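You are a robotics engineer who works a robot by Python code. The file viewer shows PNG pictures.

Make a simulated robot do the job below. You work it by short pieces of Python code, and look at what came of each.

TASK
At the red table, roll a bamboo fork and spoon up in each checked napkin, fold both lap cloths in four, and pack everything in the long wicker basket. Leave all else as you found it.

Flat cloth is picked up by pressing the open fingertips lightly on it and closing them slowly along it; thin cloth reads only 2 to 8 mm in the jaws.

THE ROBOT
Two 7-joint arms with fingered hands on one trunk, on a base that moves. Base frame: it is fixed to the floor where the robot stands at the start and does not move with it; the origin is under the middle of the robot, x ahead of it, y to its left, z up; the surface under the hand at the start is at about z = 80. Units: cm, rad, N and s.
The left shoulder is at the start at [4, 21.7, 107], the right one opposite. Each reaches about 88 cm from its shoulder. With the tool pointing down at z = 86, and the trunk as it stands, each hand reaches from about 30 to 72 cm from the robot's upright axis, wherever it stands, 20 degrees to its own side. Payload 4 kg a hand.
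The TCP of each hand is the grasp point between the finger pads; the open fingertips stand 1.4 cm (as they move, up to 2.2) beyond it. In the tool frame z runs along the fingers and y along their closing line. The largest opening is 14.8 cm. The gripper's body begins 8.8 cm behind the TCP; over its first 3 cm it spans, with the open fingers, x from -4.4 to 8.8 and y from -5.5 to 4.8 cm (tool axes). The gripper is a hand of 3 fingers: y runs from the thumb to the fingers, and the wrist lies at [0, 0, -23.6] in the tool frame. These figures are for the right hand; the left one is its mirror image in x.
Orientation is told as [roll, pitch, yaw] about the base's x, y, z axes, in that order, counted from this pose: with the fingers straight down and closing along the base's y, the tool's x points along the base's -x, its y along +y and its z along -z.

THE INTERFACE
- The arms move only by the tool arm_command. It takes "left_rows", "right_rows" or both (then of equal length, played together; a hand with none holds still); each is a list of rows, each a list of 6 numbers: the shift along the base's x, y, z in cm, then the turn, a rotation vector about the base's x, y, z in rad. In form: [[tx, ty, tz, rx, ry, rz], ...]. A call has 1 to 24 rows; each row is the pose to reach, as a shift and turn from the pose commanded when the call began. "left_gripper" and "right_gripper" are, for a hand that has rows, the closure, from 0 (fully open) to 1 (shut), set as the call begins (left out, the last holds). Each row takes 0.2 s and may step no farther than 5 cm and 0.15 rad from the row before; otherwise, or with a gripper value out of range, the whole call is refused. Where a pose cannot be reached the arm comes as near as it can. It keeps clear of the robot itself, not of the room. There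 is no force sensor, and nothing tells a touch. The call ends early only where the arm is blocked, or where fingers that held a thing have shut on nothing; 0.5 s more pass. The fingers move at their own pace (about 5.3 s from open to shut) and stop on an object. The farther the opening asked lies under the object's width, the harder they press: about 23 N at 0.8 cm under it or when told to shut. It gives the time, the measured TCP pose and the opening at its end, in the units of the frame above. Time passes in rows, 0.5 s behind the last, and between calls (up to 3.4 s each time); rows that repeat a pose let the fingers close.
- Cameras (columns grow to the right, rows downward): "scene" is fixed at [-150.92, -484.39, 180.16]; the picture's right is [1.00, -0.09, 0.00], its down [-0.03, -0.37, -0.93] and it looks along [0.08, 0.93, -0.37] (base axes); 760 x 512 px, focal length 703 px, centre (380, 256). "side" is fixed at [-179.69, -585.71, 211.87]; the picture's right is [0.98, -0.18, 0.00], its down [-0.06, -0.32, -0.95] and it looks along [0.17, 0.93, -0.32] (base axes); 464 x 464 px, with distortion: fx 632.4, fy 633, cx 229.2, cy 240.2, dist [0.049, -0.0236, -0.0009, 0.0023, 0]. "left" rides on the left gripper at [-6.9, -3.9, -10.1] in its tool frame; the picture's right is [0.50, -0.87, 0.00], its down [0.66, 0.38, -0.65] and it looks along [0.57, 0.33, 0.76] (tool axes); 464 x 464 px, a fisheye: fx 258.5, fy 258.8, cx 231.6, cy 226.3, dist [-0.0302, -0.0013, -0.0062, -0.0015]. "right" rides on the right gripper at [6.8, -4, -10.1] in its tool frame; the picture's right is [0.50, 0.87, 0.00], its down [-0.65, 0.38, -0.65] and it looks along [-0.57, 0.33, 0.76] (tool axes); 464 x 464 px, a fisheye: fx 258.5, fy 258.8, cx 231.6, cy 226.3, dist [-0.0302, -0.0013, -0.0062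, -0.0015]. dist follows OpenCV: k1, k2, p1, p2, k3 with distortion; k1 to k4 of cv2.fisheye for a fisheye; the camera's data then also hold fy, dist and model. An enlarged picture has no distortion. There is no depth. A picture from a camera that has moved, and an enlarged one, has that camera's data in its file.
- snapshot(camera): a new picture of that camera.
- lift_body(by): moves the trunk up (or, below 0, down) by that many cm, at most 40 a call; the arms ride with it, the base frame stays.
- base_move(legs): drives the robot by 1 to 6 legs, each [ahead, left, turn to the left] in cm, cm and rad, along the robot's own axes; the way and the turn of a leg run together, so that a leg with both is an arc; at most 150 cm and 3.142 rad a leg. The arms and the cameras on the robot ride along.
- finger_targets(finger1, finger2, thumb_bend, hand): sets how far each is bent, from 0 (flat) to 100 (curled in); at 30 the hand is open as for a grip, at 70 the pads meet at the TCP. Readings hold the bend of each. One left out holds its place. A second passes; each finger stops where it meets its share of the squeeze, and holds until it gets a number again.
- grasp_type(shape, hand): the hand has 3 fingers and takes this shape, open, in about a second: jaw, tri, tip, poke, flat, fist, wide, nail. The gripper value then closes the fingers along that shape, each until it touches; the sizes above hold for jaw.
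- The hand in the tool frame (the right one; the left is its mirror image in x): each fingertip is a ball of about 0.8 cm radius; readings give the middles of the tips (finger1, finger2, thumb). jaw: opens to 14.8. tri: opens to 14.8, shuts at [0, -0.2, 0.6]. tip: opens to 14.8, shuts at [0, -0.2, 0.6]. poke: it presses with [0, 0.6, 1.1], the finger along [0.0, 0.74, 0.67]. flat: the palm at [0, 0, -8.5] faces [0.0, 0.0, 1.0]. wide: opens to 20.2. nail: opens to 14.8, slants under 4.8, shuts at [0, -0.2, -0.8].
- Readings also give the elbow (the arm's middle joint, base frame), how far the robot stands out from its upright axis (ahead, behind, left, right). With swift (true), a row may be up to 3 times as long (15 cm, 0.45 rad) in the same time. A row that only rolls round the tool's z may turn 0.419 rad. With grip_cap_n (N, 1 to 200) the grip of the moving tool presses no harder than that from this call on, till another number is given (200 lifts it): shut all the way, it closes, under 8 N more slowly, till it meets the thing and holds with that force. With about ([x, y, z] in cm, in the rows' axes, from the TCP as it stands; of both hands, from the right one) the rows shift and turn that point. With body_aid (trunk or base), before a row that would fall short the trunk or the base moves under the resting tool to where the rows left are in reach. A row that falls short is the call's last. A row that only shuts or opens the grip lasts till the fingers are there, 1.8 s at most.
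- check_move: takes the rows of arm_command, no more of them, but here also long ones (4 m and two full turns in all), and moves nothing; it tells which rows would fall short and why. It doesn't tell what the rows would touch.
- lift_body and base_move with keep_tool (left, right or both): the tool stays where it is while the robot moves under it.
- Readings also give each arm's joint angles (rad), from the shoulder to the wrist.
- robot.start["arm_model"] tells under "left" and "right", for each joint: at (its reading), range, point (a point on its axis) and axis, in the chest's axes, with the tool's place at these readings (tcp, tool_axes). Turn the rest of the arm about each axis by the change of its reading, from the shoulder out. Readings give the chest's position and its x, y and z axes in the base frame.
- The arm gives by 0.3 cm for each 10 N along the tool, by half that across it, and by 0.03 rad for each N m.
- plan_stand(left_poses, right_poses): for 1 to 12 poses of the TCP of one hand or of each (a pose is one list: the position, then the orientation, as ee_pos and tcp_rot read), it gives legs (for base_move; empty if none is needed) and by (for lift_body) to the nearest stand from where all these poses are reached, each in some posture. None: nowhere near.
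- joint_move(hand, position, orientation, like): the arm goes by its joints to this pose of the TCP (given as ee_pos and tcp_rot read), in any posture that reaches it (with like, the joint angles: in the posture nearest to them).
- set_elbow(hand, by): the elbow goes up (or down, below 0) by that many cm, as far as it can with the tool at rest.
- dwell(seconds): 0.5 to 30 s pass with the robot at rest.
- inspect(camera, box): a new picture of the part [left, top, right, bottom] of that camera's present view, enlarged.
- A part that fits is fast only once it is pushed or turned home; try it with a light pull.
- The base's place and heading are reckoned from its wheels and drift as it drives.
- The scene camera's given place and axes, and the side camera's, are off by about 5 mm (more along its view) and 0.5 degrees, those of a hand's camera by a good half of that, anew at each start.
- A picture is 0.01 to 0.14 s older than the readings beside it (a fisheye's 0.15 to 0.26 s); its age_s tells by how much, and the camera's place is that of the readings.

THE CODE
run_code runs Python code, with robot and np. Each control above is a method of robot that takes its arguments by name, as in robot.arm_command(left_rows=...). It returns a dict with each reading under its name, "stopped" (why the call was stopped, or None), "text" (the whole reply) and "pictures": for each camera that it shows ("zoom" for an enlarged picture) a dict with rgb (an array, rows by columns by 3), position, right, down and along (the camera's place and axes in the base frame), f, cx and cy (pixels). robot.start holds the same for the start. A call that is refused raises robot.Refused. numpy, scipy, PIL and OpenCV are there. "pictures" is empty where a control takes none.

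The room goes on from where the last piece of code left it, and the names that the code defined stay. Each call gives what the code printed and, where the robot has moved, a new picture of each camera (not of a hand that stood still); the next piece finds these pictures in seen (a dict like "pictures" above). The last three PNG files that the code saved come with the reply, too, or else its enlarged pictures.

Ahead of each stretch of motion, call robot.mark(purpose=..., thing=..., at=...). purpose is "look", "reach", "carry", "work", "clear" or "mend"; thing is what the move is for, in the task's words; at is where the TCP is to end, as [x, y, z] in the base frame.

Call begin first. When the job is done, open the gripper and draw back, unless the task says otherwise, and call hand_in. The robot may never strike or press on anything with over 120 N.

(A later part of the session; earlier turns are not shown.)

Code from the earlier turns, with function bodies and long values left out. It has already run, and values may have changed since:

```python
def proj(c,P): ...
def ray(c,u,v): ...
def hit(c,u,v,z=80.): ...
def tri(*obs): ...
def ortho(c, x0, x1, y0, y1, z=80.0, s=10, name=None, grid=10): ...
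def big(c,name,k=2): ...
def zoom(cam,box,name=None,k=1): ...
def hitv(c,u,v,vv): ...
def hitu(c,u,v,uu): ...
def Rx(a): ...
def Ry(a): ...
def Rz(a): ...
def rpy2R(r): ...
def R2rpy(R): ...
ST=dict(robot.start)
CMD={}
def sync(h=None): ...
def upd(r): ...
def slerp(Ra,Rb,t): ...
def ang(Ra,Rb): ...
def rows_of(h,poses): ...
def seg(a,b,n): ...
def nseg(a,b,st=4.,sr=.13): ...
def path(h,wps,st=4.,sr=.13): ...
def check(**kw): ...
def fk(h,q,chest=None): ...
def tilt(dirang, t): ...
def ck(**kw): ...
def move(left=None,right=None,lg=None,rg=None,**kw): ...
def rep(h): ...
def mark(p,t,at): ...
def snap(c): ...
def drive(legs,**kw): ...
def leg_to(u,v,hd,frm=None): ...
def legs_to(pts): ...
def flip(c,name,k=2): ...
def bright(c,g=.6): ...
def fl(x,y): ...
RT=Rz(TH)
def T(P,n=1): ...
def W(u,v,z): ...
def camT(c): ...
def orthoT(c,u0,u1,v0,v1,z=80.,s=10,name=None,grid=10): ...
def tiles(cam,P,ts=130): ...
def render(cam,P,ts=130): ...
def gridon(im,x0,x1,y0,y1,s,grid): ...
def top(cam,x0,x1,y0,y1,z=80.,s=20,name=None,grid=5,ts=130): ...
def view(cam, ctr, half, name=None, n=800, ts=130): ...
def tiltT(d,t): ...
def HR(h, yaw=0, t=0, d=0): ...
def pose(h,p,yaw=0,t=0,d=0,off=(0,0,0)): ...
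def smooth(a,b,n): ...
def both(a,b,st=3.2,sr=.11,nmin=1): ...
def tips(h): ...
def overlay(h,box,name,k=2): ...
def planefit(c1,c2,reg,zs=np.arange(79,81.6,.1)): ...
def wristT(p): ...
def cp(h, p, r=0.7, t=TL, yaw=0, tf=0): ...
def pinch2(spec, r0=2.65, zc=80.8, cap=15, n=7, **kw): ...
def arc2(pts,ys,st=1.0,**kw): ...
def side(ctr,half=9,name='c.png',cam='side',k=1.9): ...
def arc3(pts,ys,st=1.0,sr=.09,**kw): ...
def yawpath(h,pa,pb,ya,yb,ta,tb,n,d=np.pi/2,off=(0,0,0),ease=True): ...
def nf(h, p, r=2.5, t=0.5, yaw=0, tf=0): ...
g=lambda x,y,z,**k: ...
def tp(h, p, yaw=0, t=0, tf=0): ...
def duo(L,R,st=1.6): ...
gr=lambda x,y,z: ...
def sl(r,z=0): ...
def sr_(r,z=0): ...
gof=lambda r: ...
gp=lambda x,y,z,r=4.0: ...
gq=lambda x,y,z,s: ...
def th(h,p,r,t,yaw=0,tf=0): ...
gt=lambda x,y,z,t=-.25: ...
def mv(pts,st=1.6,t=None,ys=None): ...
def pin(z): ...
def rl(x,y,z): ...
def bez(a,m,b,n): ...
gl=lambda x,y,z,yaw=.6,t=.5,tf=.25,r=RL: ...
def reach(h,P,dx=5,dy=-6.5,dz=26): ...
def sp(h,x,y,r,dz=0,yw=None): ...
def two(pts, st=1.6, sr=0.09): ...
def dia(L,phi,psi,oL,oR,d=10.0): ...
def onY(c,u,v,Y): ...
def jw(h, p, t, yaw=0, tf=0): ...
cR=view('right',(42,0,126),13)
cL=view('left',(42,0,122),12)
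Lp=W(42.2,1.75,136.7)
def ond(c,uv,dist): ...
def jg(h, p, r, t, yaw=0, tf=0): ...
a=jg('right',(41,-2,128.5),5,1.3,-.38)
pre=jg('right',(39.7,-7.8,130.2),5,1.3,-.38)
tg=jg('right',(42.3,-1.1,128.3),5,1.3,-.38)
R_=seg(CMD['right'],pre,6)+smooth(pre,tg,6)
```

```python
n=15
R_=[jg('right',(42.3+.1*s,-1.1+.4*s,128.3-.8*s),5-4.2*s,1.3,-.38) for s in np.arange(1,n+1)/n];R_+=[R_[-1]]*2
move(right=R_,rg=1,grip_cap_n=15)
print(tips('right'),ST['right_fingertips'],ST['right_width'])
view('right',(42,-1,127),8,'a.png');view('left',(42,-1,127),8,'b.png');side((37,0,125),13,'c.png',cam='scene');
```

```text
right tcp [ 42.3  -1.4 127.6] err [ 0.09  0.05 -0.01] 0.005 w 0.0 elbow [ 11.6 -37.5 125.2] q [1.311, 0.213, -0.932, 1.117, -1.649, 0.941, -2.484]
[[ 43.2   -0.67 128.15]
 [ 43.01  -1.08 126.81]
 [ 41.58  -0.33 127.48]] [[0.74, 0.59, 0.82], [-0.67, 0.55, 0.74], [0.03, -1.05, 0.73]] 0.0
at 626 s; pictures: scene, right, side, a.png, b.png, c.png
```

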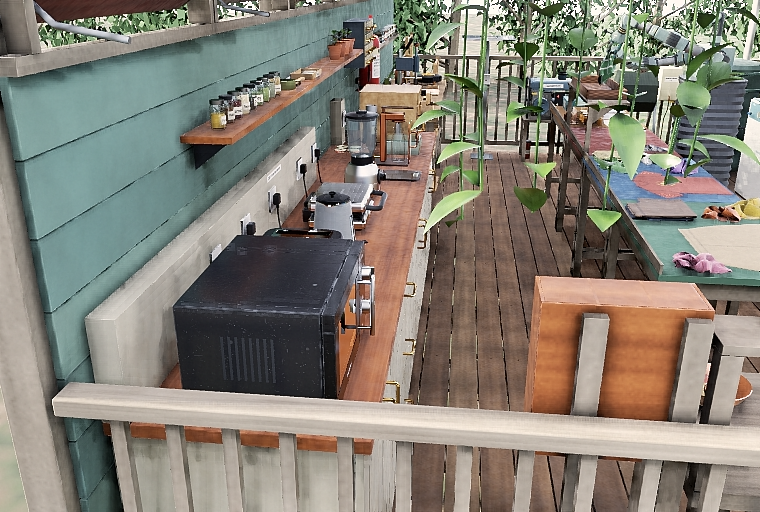

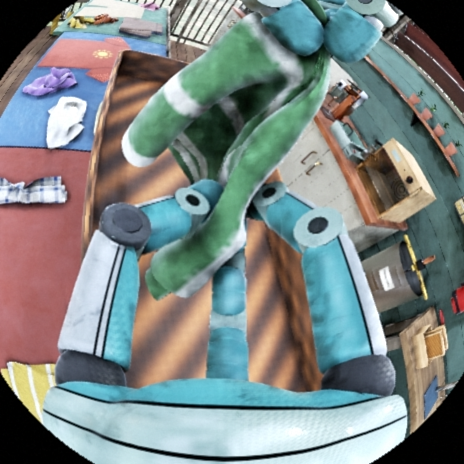

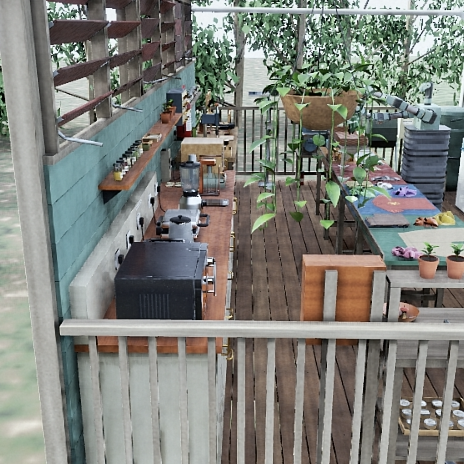

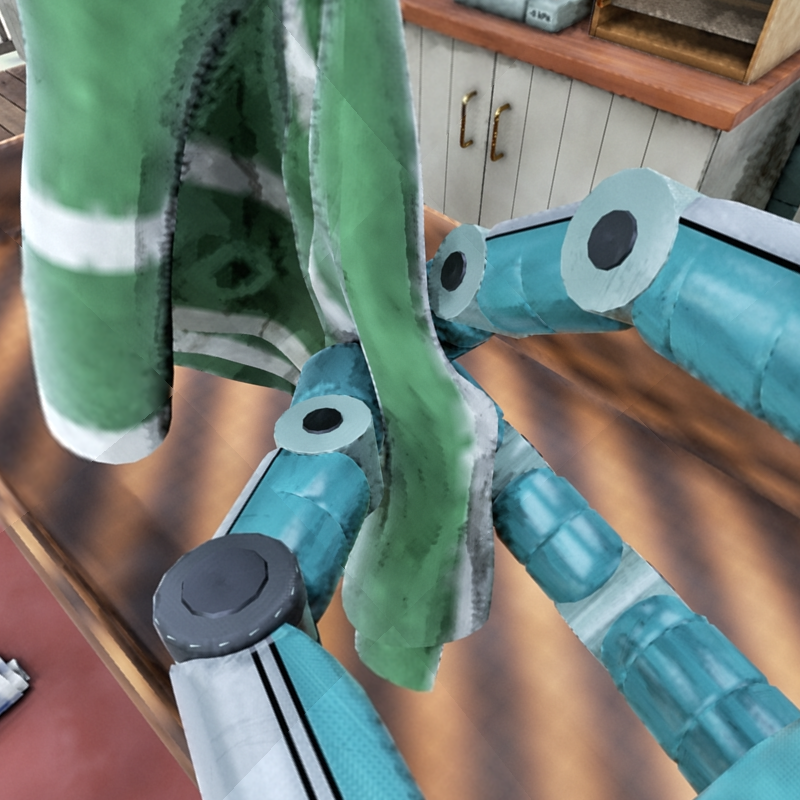

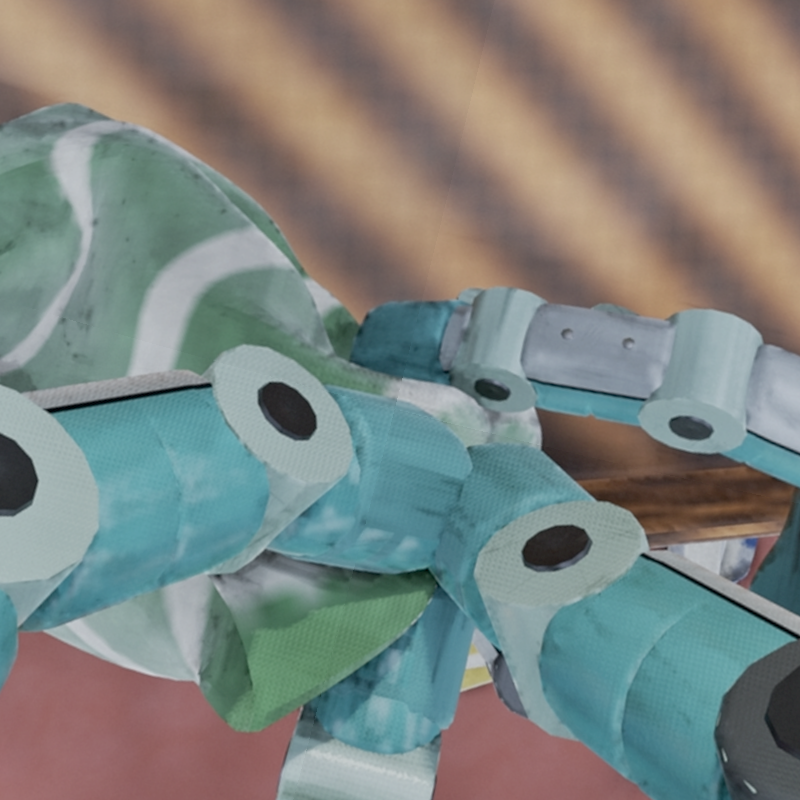

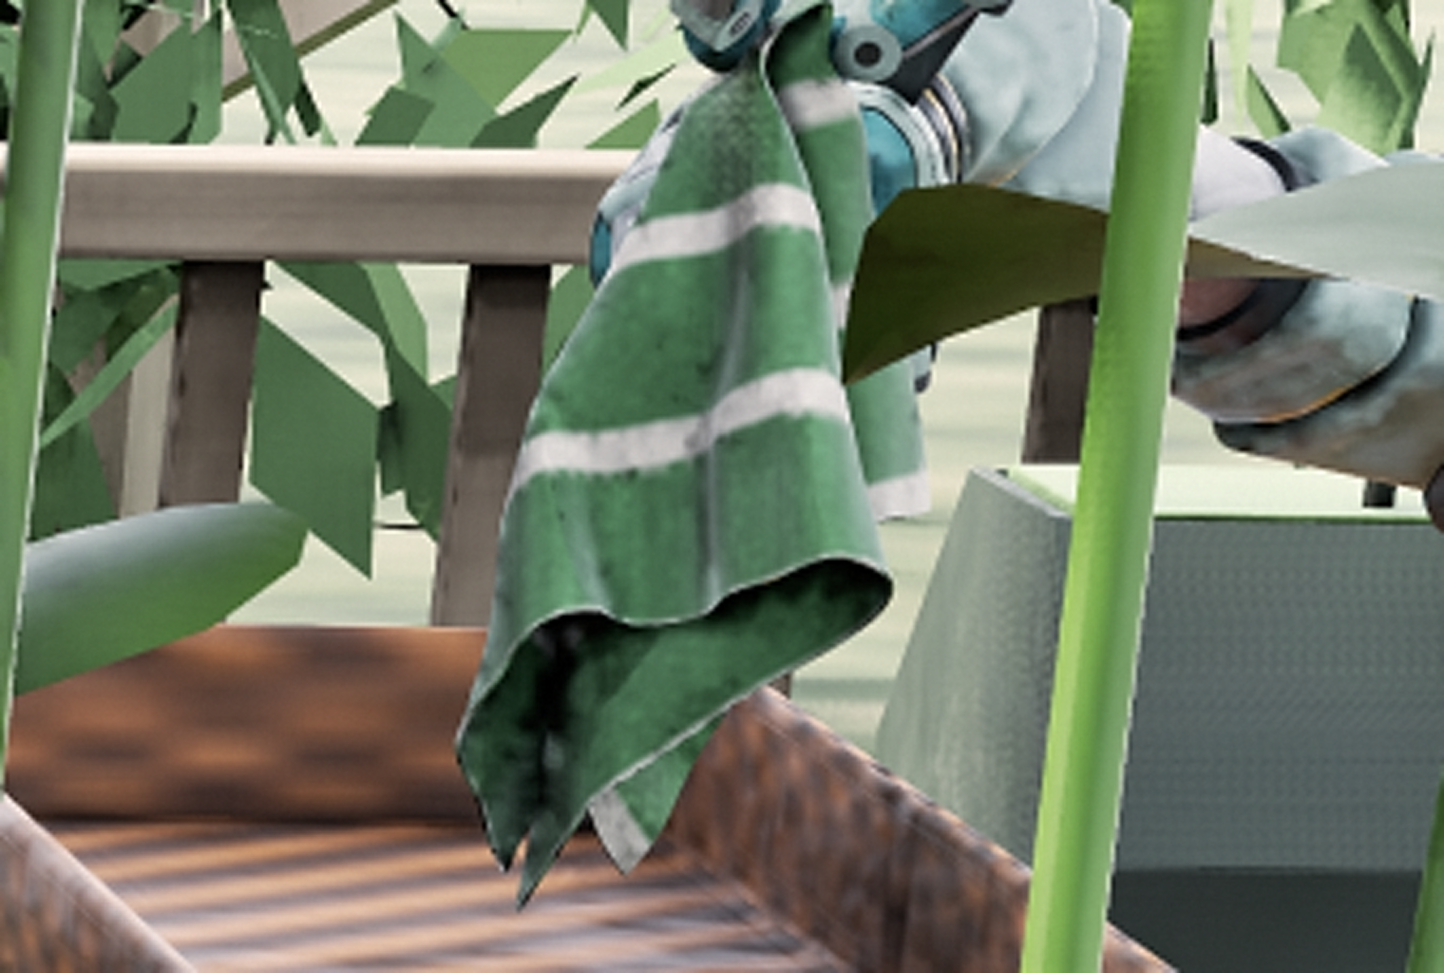

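```python
def dj(L,phi,psi,oL,oR,d=9.3):
    L=np.array(L,float);R=L+d*np.array([np.cos(phi)*np.sin(psi),-np.cos(phi)*np.cos(psi),-np.sin(phi)])
    return cp('left',L,.9,t=oL[0],yaw=oL[1],tf=oL[2]),jw('right',R,oR[0],oR[1],oR[2])
K=[dj((40.5,3,136.5),.88,0,(.62,.38,.1),(.98,-.34,.02)),dj((36,3.8,135.8),.45,0,(.7,.33,.05),(.66,-.28,.03)),dj((30.5,3.8,133),.33,0,(.76,.28,0),(.55,-.25,0)),dj((28.5,3.8,127.5),.33,0,(.76,.25,-.05),(.55,-.25,-.03))]
P=duo([k[0] for k in K],[k[1] for k in K],1.8)
print(len(P['left']),ck(**P))
mark('carry','green lap cloth',K[-1][0][0])
move(**P)
t_=tips('left');print(t_,np.linalg.norm(t_[0]-t_[1]),ST['right_fingertips'])
side((24,0,119),13,'a.png',cam='scene');view('left',(28,0,117),13,'b.png');view('right',(28,0,117),13,'c.png');
```

```text
16 ['every row is in reach']
left tcp [ 28.5   3.8 128.3] err [0.06 0.06 0.02] 0.002 w 0.0 elbow [  4.4  36.4 136.7] q [1.689, 0.831, -1.347, 1.581, -1.496, 1.464, -0.935]
right tcp [ 28.4  -5.3 124.9] err [ 0.03 -0.02 -0.07] 0.005 w 0.0 elbow [ 11.5 -40.3 137.5] q [1.682, 0.307, -1.346, 1.442, -1.833, 1.557, -2.204]
[[ 29.11   3.75 128.  ]
 [ 27.61   3.49 127.46]
 [ 28.65   2.94 128.29]] 1.6153018293805053 [[0.74, 0.59, 0.82], [-0.67, 0.55, 0.74], [0.06, -0.86, 0.67]]
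at 632 s; pictures: scene, right, left, side, a.png, b.png, c.png
```

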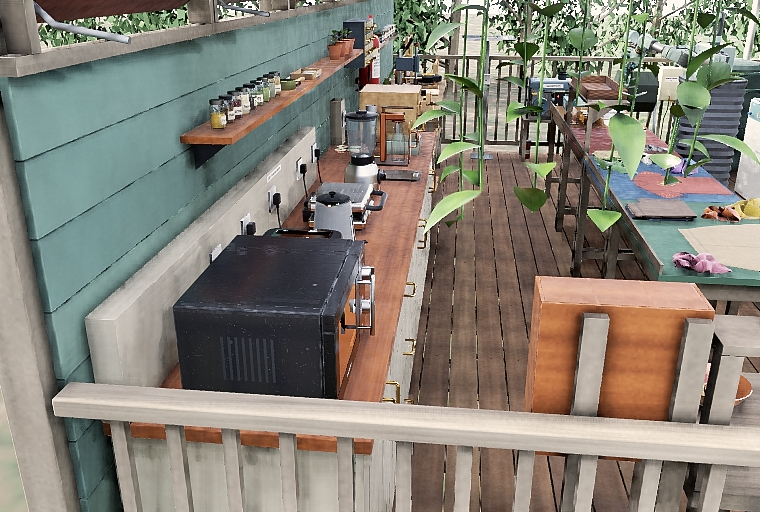

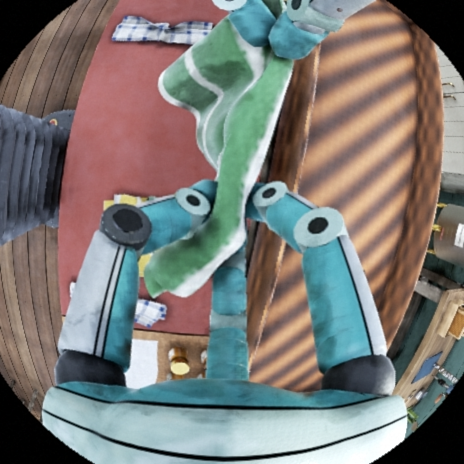

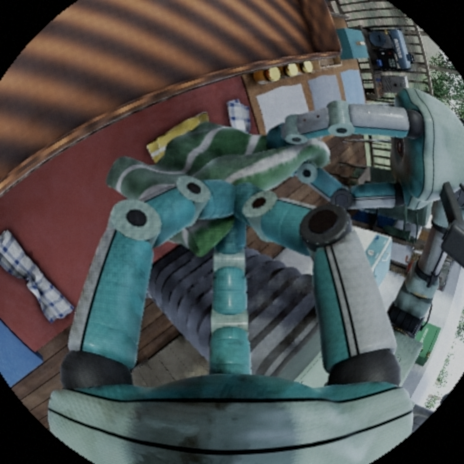

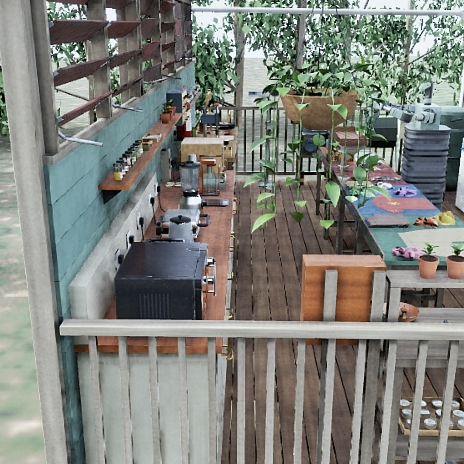

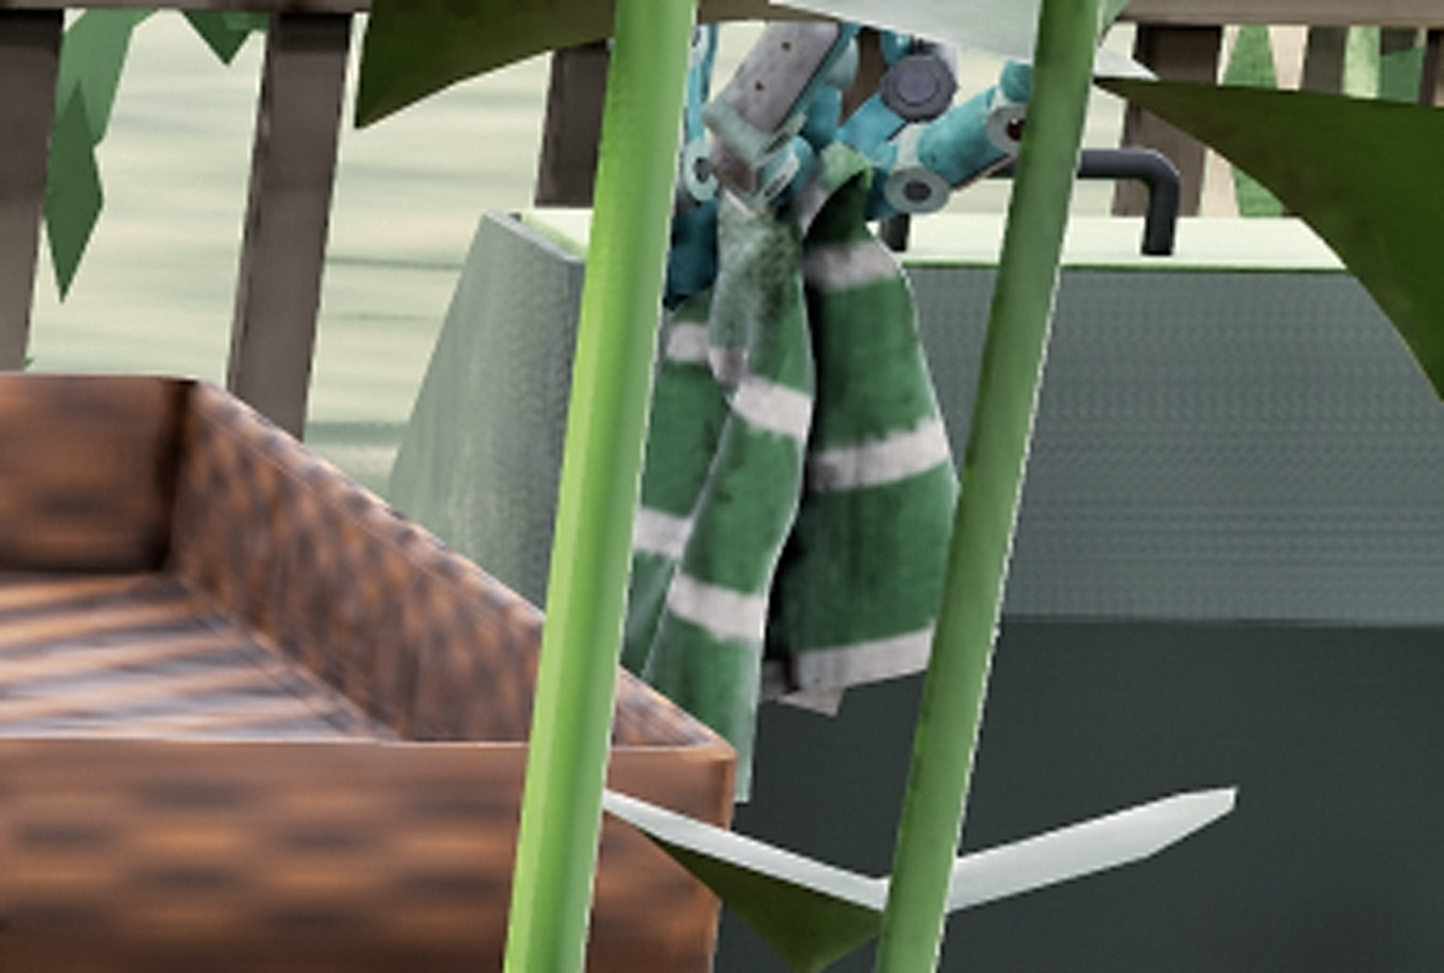

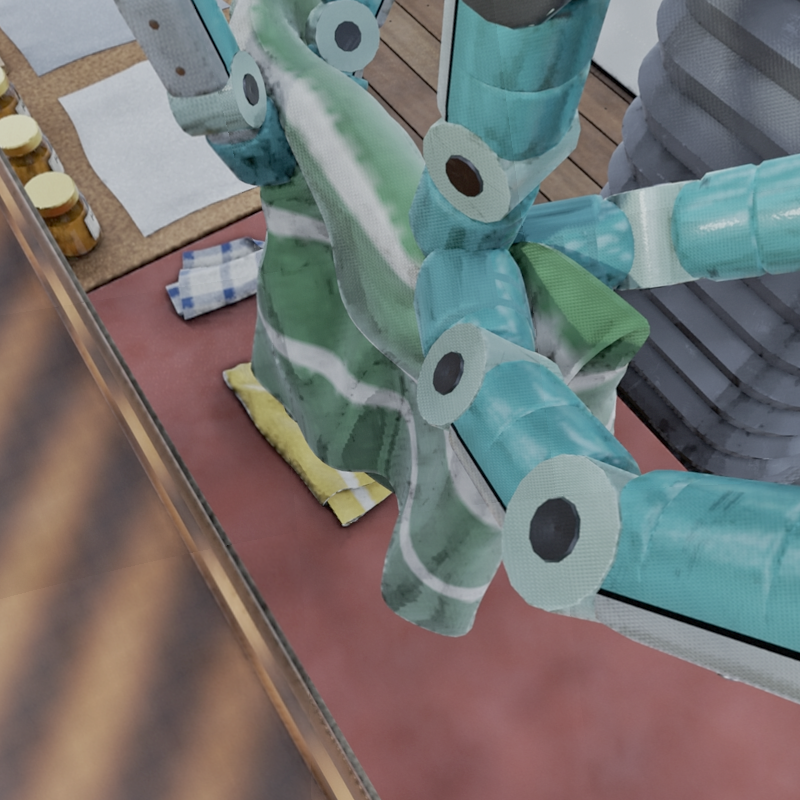

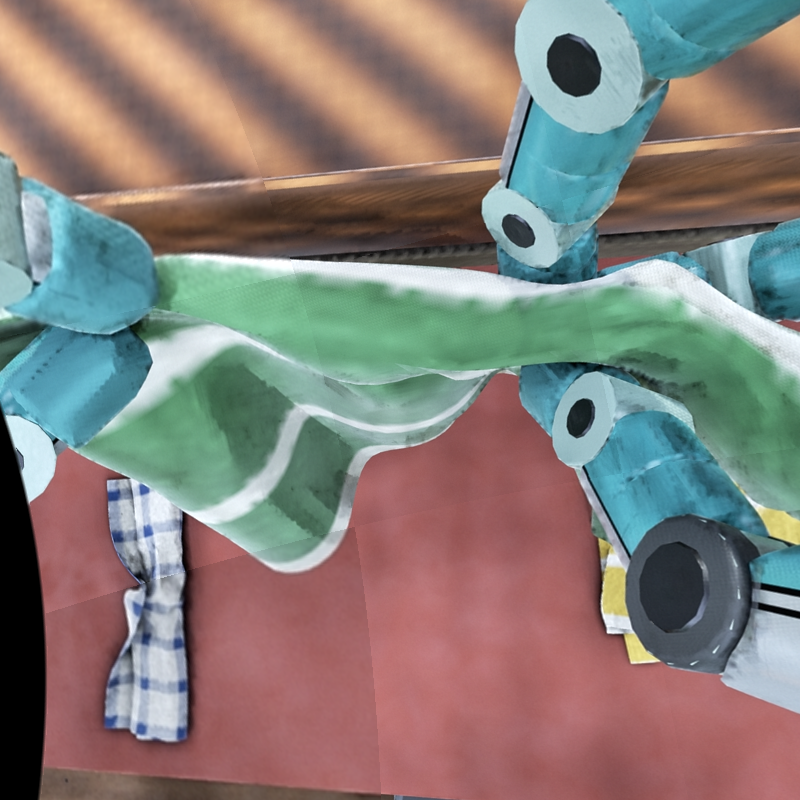

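```python
K=[dj((35,3.8,126),.33,-.02,(.76,.27,-.05),(.56,-.25,-.03)),dj((41,3.8,123.8),.3,-.08,(.76,.32,0),(.6,-.28,0)),dj((46,3.8,120.3),.2,-.18,(.76,.4,.08),(.64,-.35,.08)),dj((49.7,3.8,117),.08,-.28,(.76,.47,.17),(.68,-.42,.16)),dj((51.7,3.8,115.3),0,-.33,(.76,.5,.23),(.7,-.45,.21))]
P=duo([k[0] for k in K],[k[1] for k in K],1.6)
print(len(P['left']),ck(**P))
mark('carry','green lap cloth',K[-1][0][0])
move(**P)
t_=tips('left');print(t_,np.linalg.norm(t_[0]-t_[1]),ST['right_fingertips'])
side((40,0,117),11,'a.png',cam='scene');top('left',32,60,-16,16,z=113.3,s=28,name='b.png');top('right',32,60,-16,16,z=113.3,s=28,name='c.png')
```

```text
19 ['every row is in reach']
left tcp [ 51.5   3.6 116.1] err [0.04 0.16 0.05] 0.002 w 0.0 elbow [ 12.6  21.7 131.6] q [1.517, 0.368, -1.379, 0.668, -1.602, 1.136, -1.288]
right tcp [ 48.5  -5.3 115.7] err [-0.04  0.02 -0.07] 0.009 w 0.0 elbow [ 12.9 -29.  131.9] q [1.525, -0.005, -1.344, 0.565, -1.824, 1.148, -2.625]
[[ 52.18   3.74 116.  ]
 [ 50.97   3.21 115.06]
 [ 51.88   2.81 116.09]] 1.6212957780738215 [[0.74, 0.59, 0.82], [-0.71, 0.56, 0.67], [-0.05, -0.96, 0.78]]
at 636 s; pictures: scene, right, left, side, a.png, b.png, c.png
```

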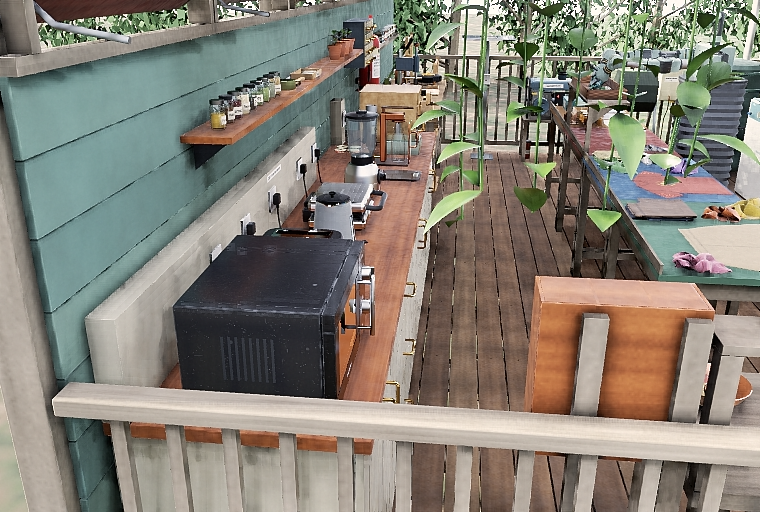

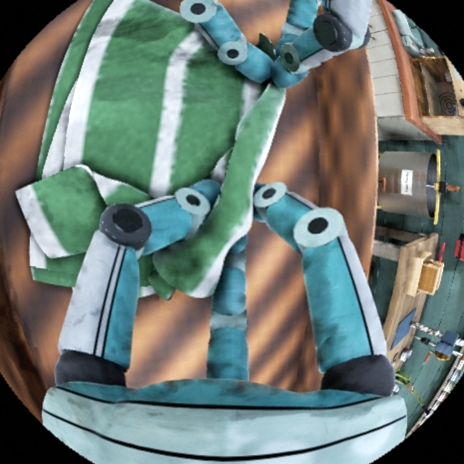

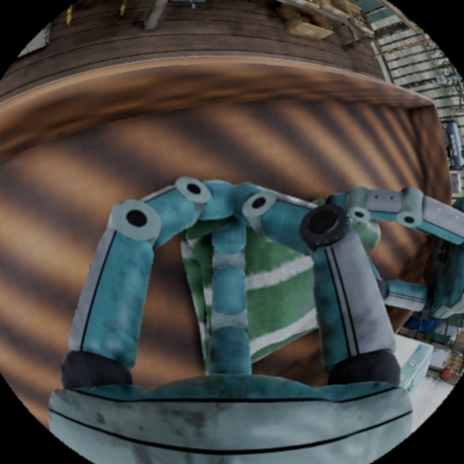

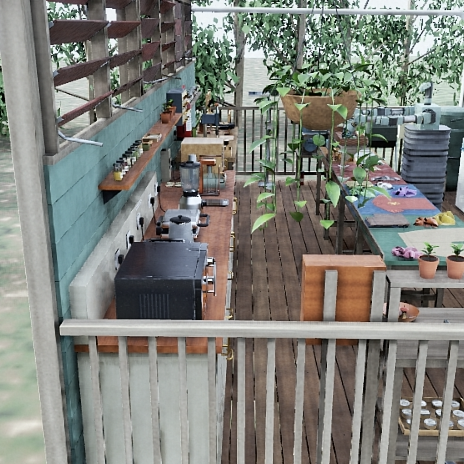

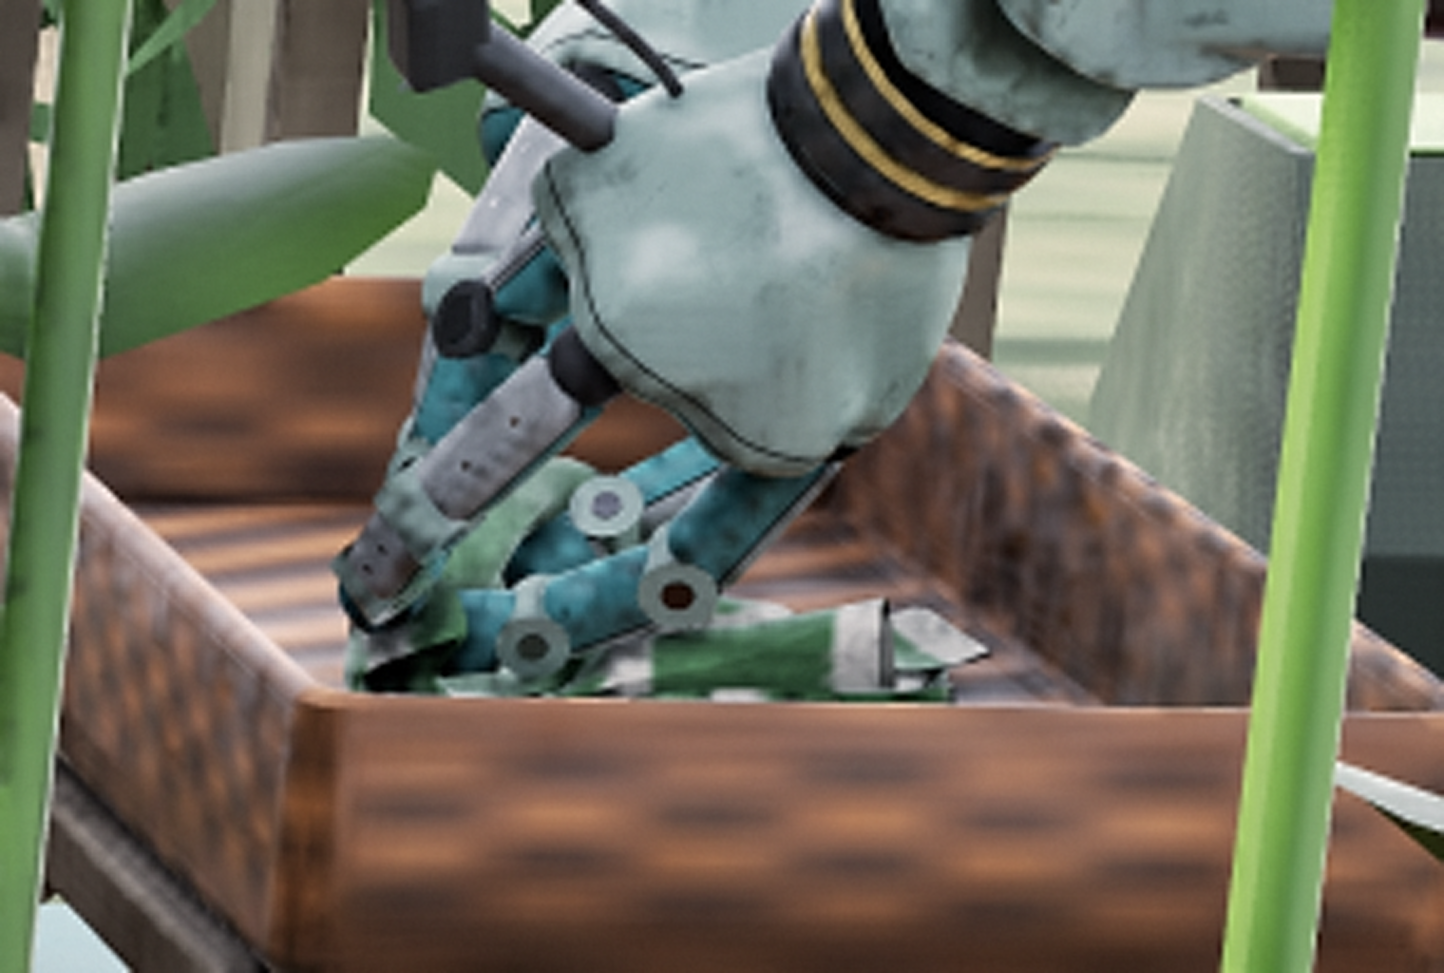

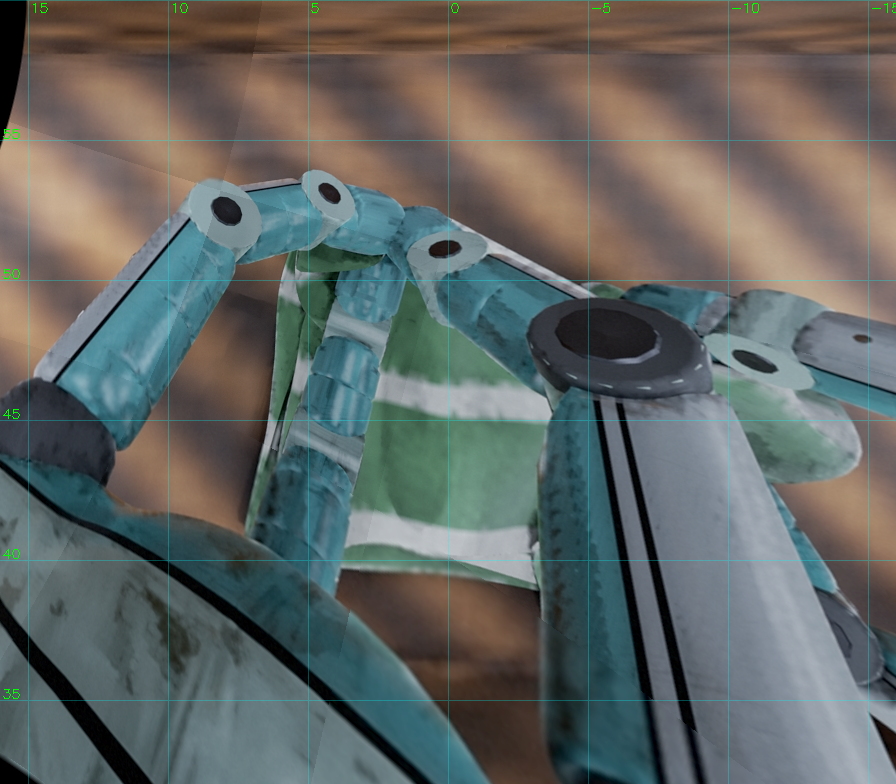

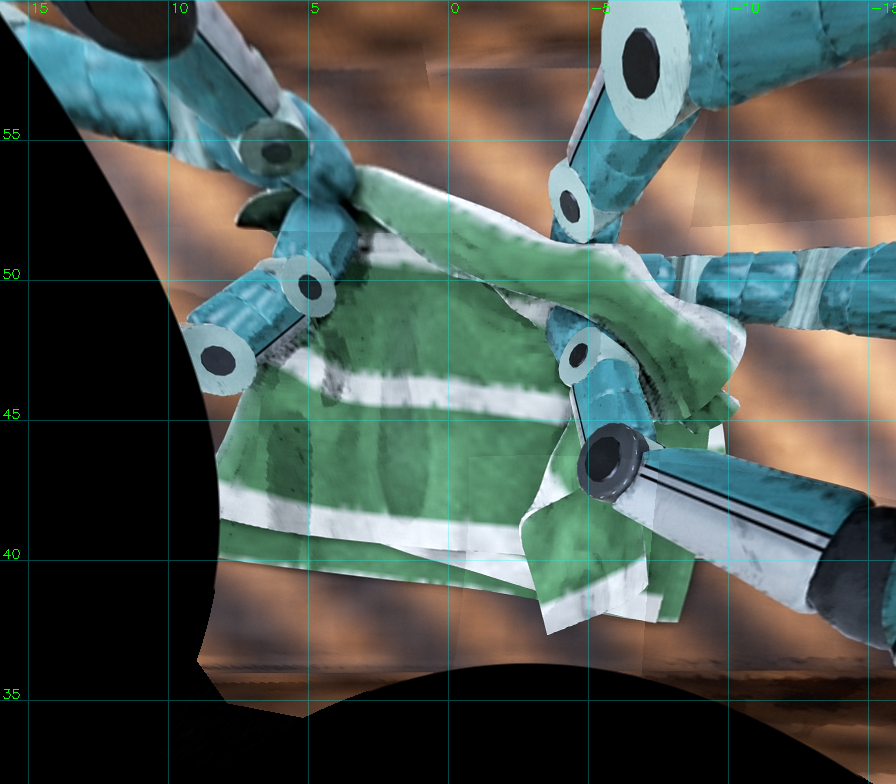

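```python
mark('clear','green lap cloth',W(49,0,123))
n=7;S=np.arange(1,n+1)/n
L=[cp('left',(51.7+1.2*s,3.8+.6*s,115.3),.9+1.3*s,t=.76,yaw=.5+.03*s,tf=.23+.08*s) for s in S]
R_=[jw('right',(48.6+3.0*s,-5.0-1.3*s,115.3),.7+.03*s,-.45-.08*s,.21+.17*s) for s in S]
L+=seg(L[-1],cp('left',(52.3,5.5,118.5),2.2,t=.76,yaw=.53,tf=.3),3)+seg(cp('left',(52.3,5.5,118.5),2.2,t=.76,yaw=.53,tf=.3),cp('left',(48.5,8,123.5),2.2,t=.74,yaw=.48,tf=.2),3)
b=jw('right',(52,-7.5,118.5),.75,-.56,.38)
R_+=seg(R_[-1],b,3)+seg(b,jw('right',(48.5,-9,123.5),.7,-.48,.25),3)
print(ck(left=L,right=R_))
move(left=L,right=R_,lg=gof(2.2),rg=gof(2.6))
side((40,0,117),11,'a.png',cam='scene');top('left',32,60,-16,16,z=113.3,s=28,name='b.png');top('right',32,60,-16,16,z=113.3,s=28,name='c.png')
```

```text
['every row is in reach']
left tcp [ 48.5   7.5 124.7] err [0.01 0.07 0.02] 0.006 w 2.75 elbow [ 10.9  26.1 136.6] q [1.663, 0.499, -1.419, 0.817, -1.609, 1.309, -1.257]
right tcp [ 48.1  -9.3 124. ] err [0.08 0.01 0.07] 0.005 w 3.51 elbow [ 12.8 -34.  136. ] q [1.635, 0.133, -1.337, 0.771, -1.899, 1.243, -2.513]
at 639 s; pictures: scene, right, left, side, a.png, b.png, c.png
```

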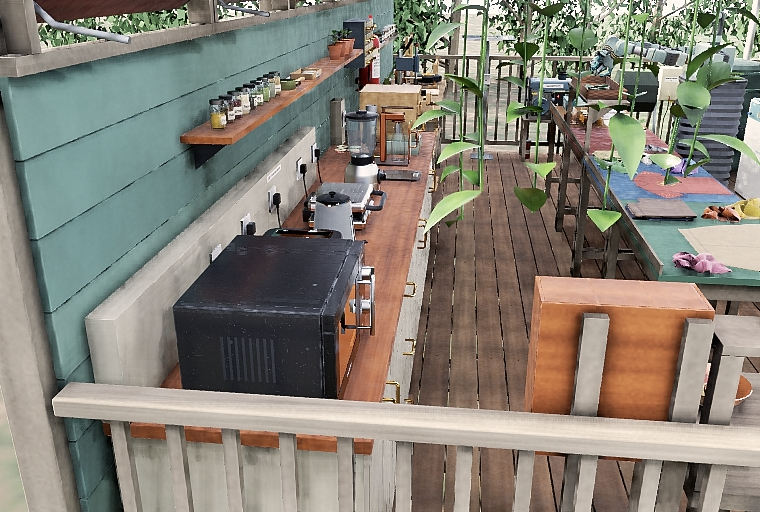

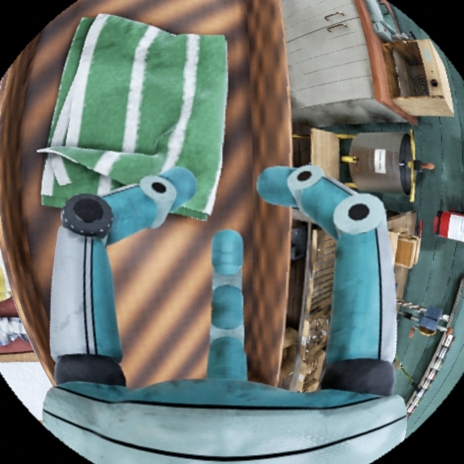

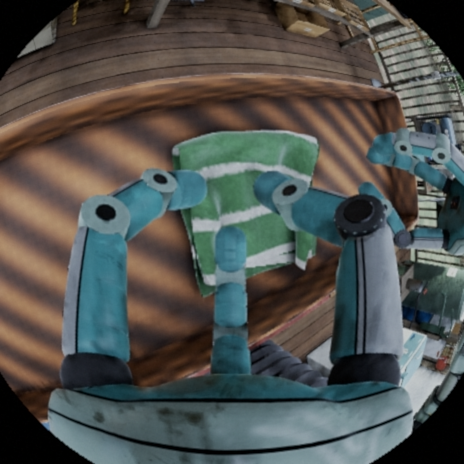

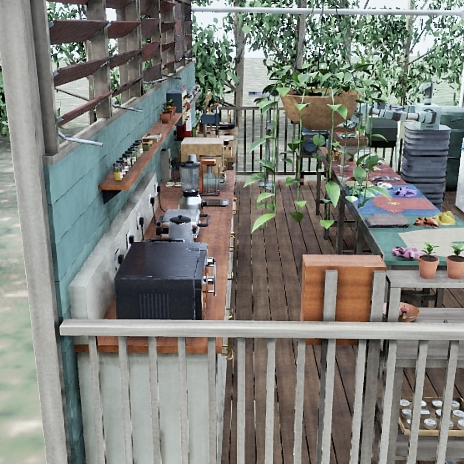

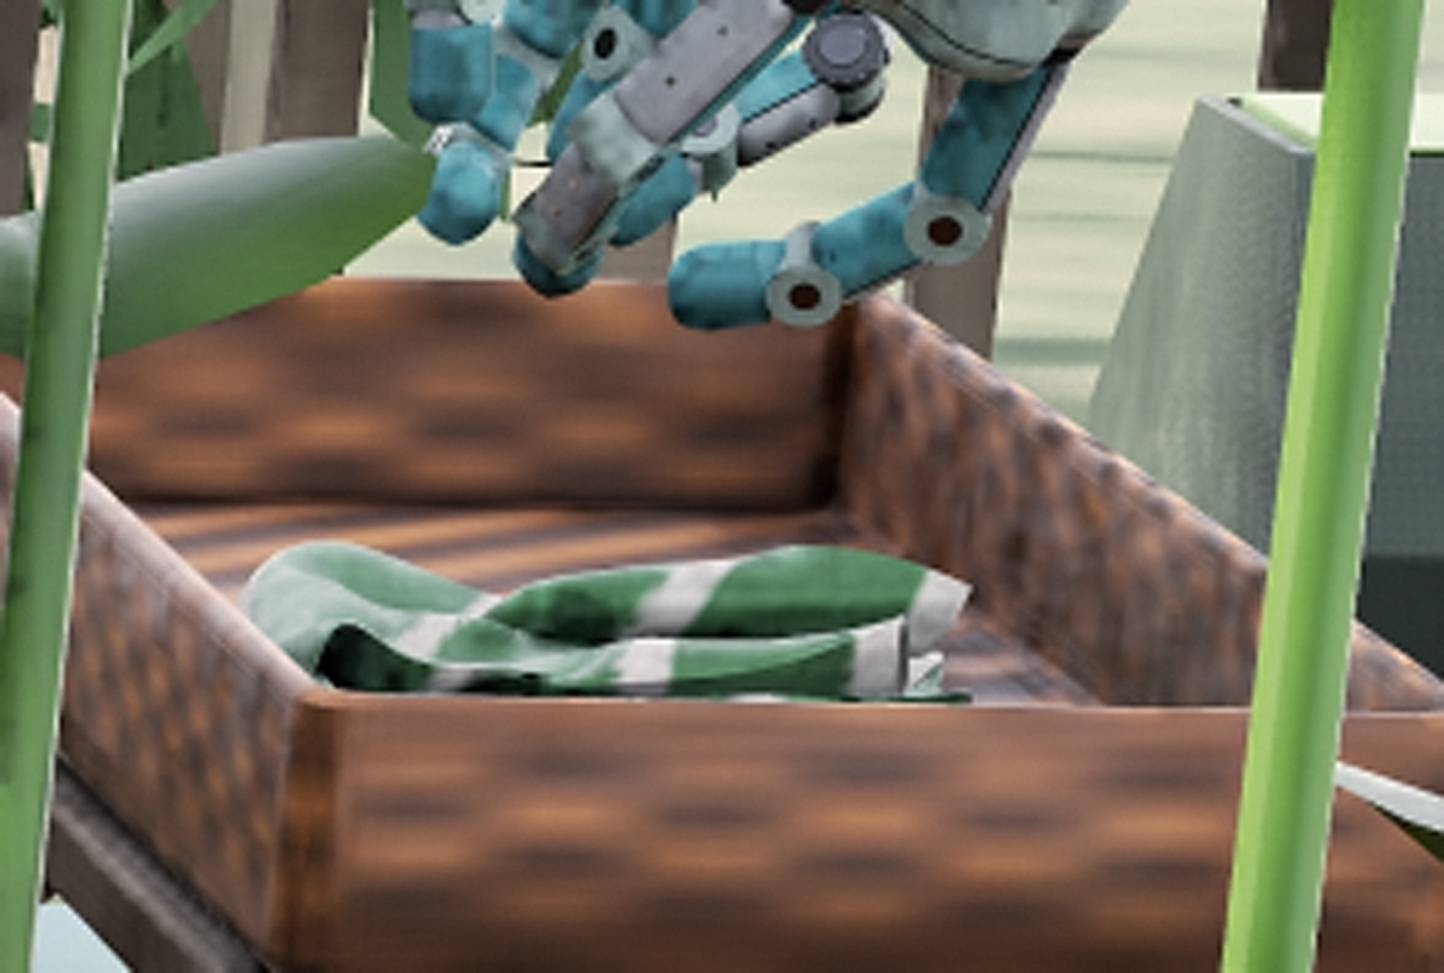

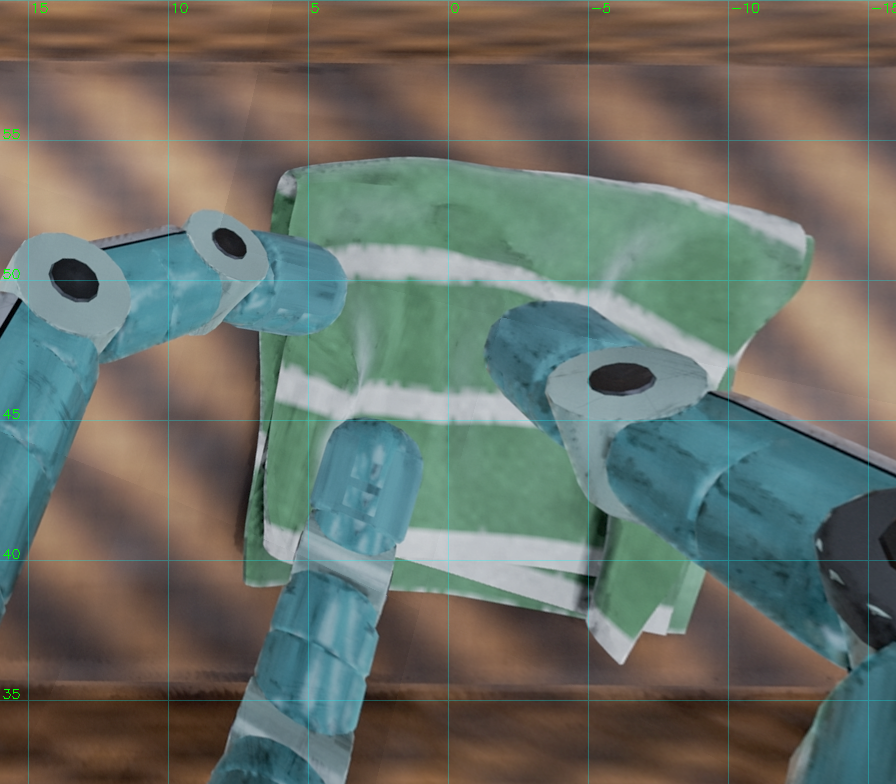

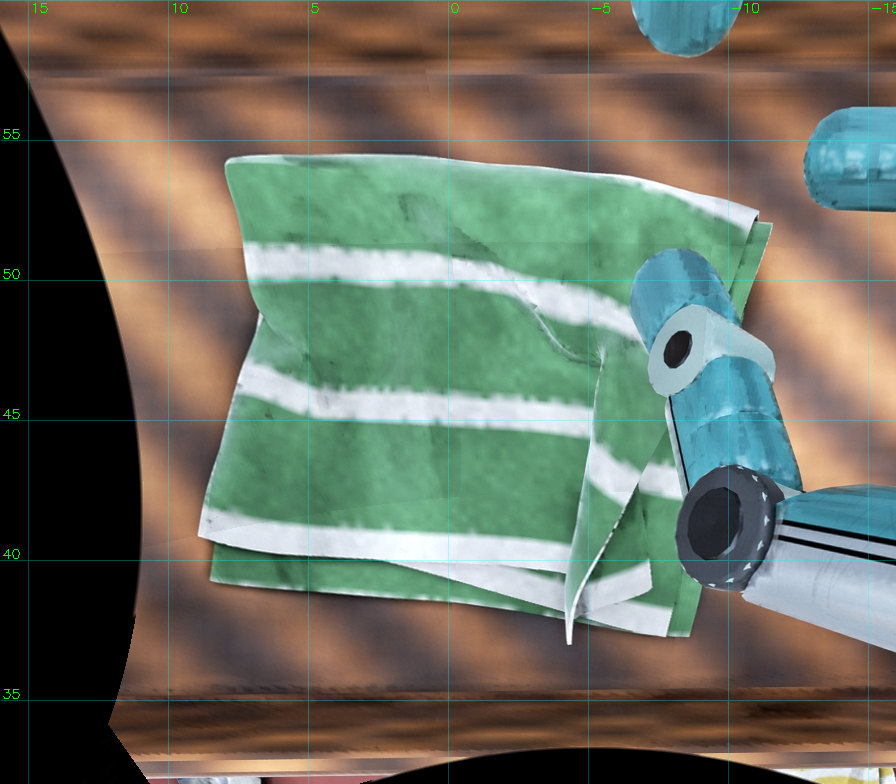

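```python
cL=view('left',(40,-5.5,114.5),5,'a.png');cR=view('right',(40.5,-5.5,114.5),5,'b.png');side((41,-4,115),7,'c.png')
print(T(cL['position']),T(cR['position']))
```

```text
[ 50.7  13.1 136. ] [ 41.4  -7.1 134.8]
at 639 s; pictures: a.png, b.png, c.png
```

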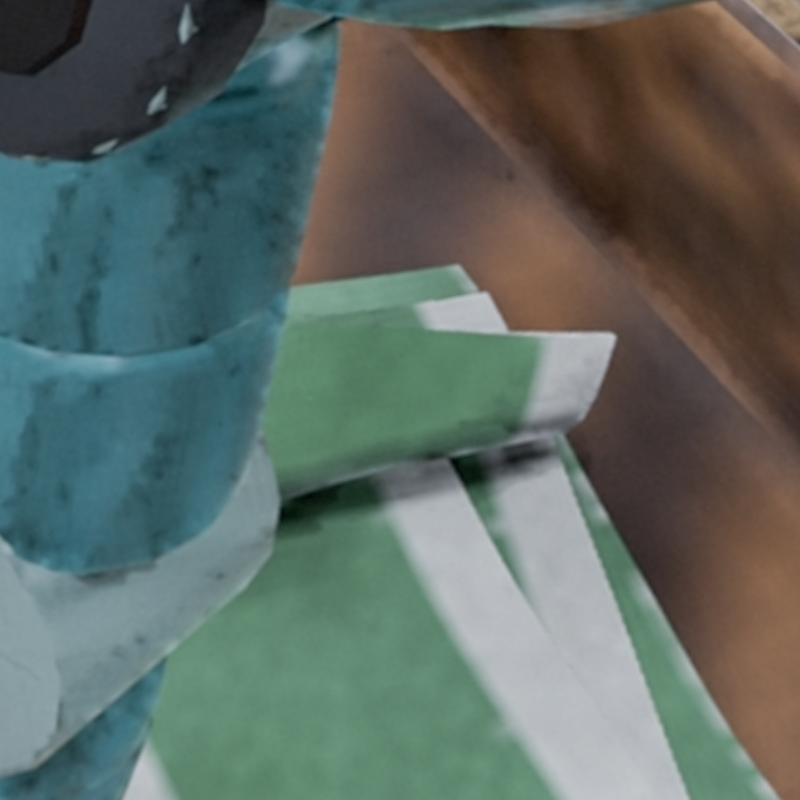

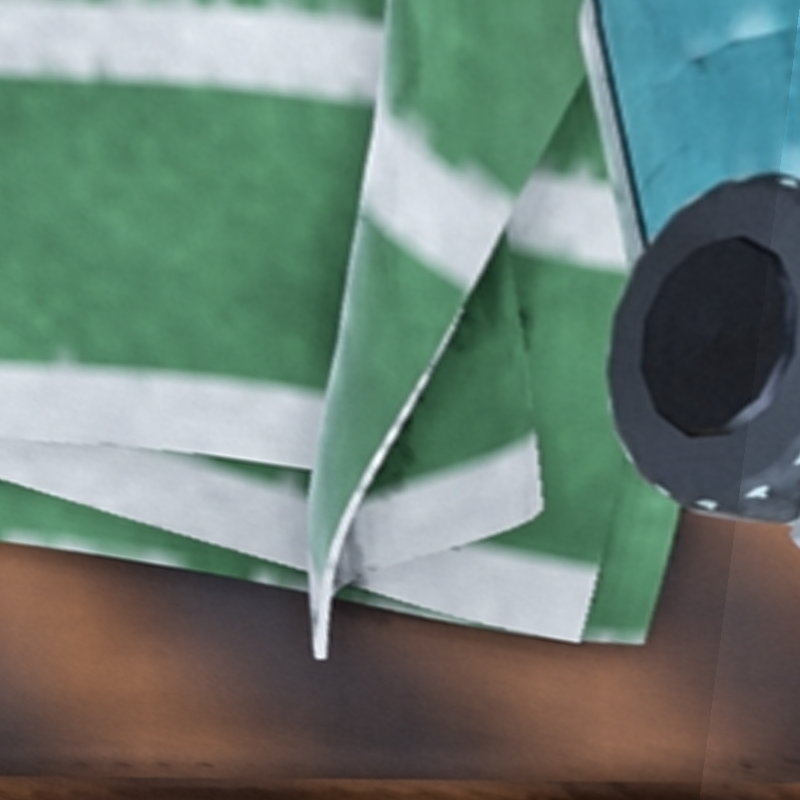

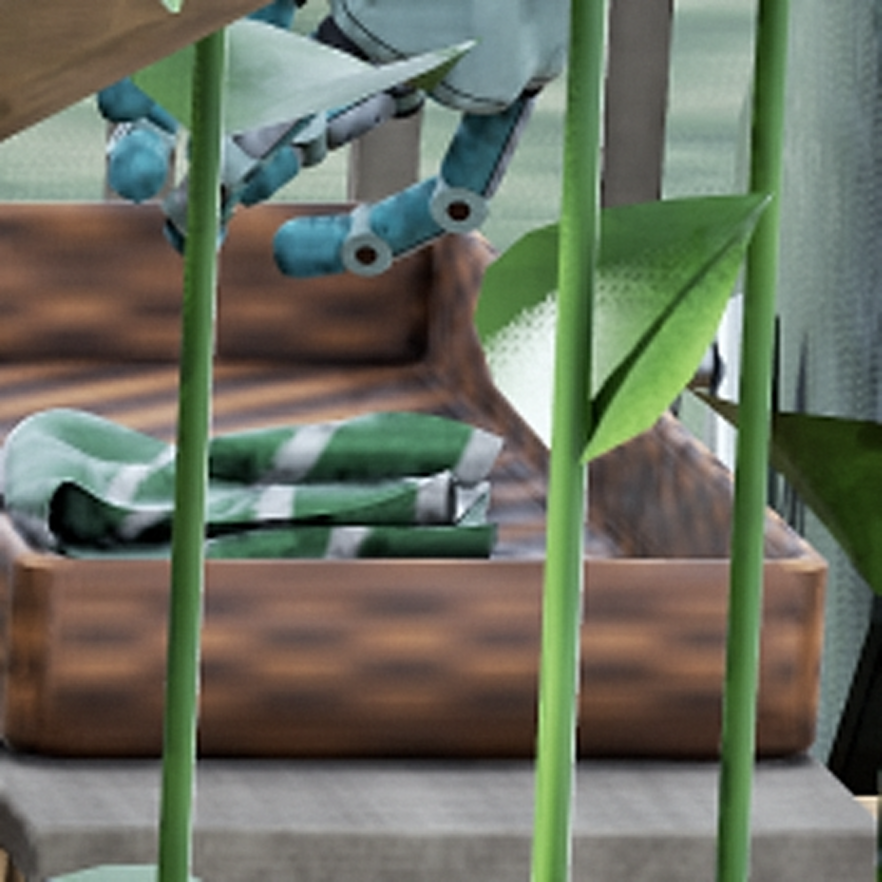

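```python
def jt(h,p,r,t,yaw=0,tf=0):
    R=jw(h,(0,0,0),t,yaw,tf)[1];return (W(*p)-R@np.array([0,-r,.6]),R)
mark('work','green lap cloth',W(44,-11.5,116))
k=dict(r=2.6,t=.35,yaw=-.1,tf=.35)
R_=bez(CMD['right'],jt('right',(42.8,-3.2,119.5),2.6,.5,-.25,.32),jt('right',(41.8,-2,115.3),**k),7)
R_+=seg(R_[-1],jt('right',(41.8,-3.5,114.8),**k),2)+seg(jt('right',(41.8,-3.5,114.8),**k),jt('right',(41.8,-11,114.6),**k),6)
R_+=seg(R_[-1],jt('right',(42,-13,117),**k),2)+seg(jt('right',(42,-13,117),**k),jt('right',(41.5,-14.5,123),**k),3)
L=smooth(CMD['left'],cp('left',(40,14,128),2.2,t=.76,yaw=.4,tf=.1),7)
L+=[L[-1]]*(len(R_)-len(L))
print(ck(left=L,right=R_))
move(left=L,right=R_)
side((41,-4,115),8,'a.png');top('left',32,60,-16,16,z=113.3,s=28,name='b.png');top('right',32,60,-16,16,z=113.3,s=28,name='c.png');
```

```text
['every row is in reach']
left tcp [ 40.   13.5 129.2] err [0.02 0.06 0.01] 0.004 w 2.75 elbow [  5.8  34.4 138.1] q [1.738, 0.759, -1.408, 1.089, -1.541, 1.515, -1.295]
right tcp [ 43.7 -15.  124.5] err [0.   0.09 0.06] 0.004 w 3.51 elbow [ 11.9 -37.  139.9] q [1.758, 0.216, -1.51, 0.895, -1.908, 1.513, -2.878]
at 644 s; pictures: scene, right, left, side, a.png, b.png, c.png
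```

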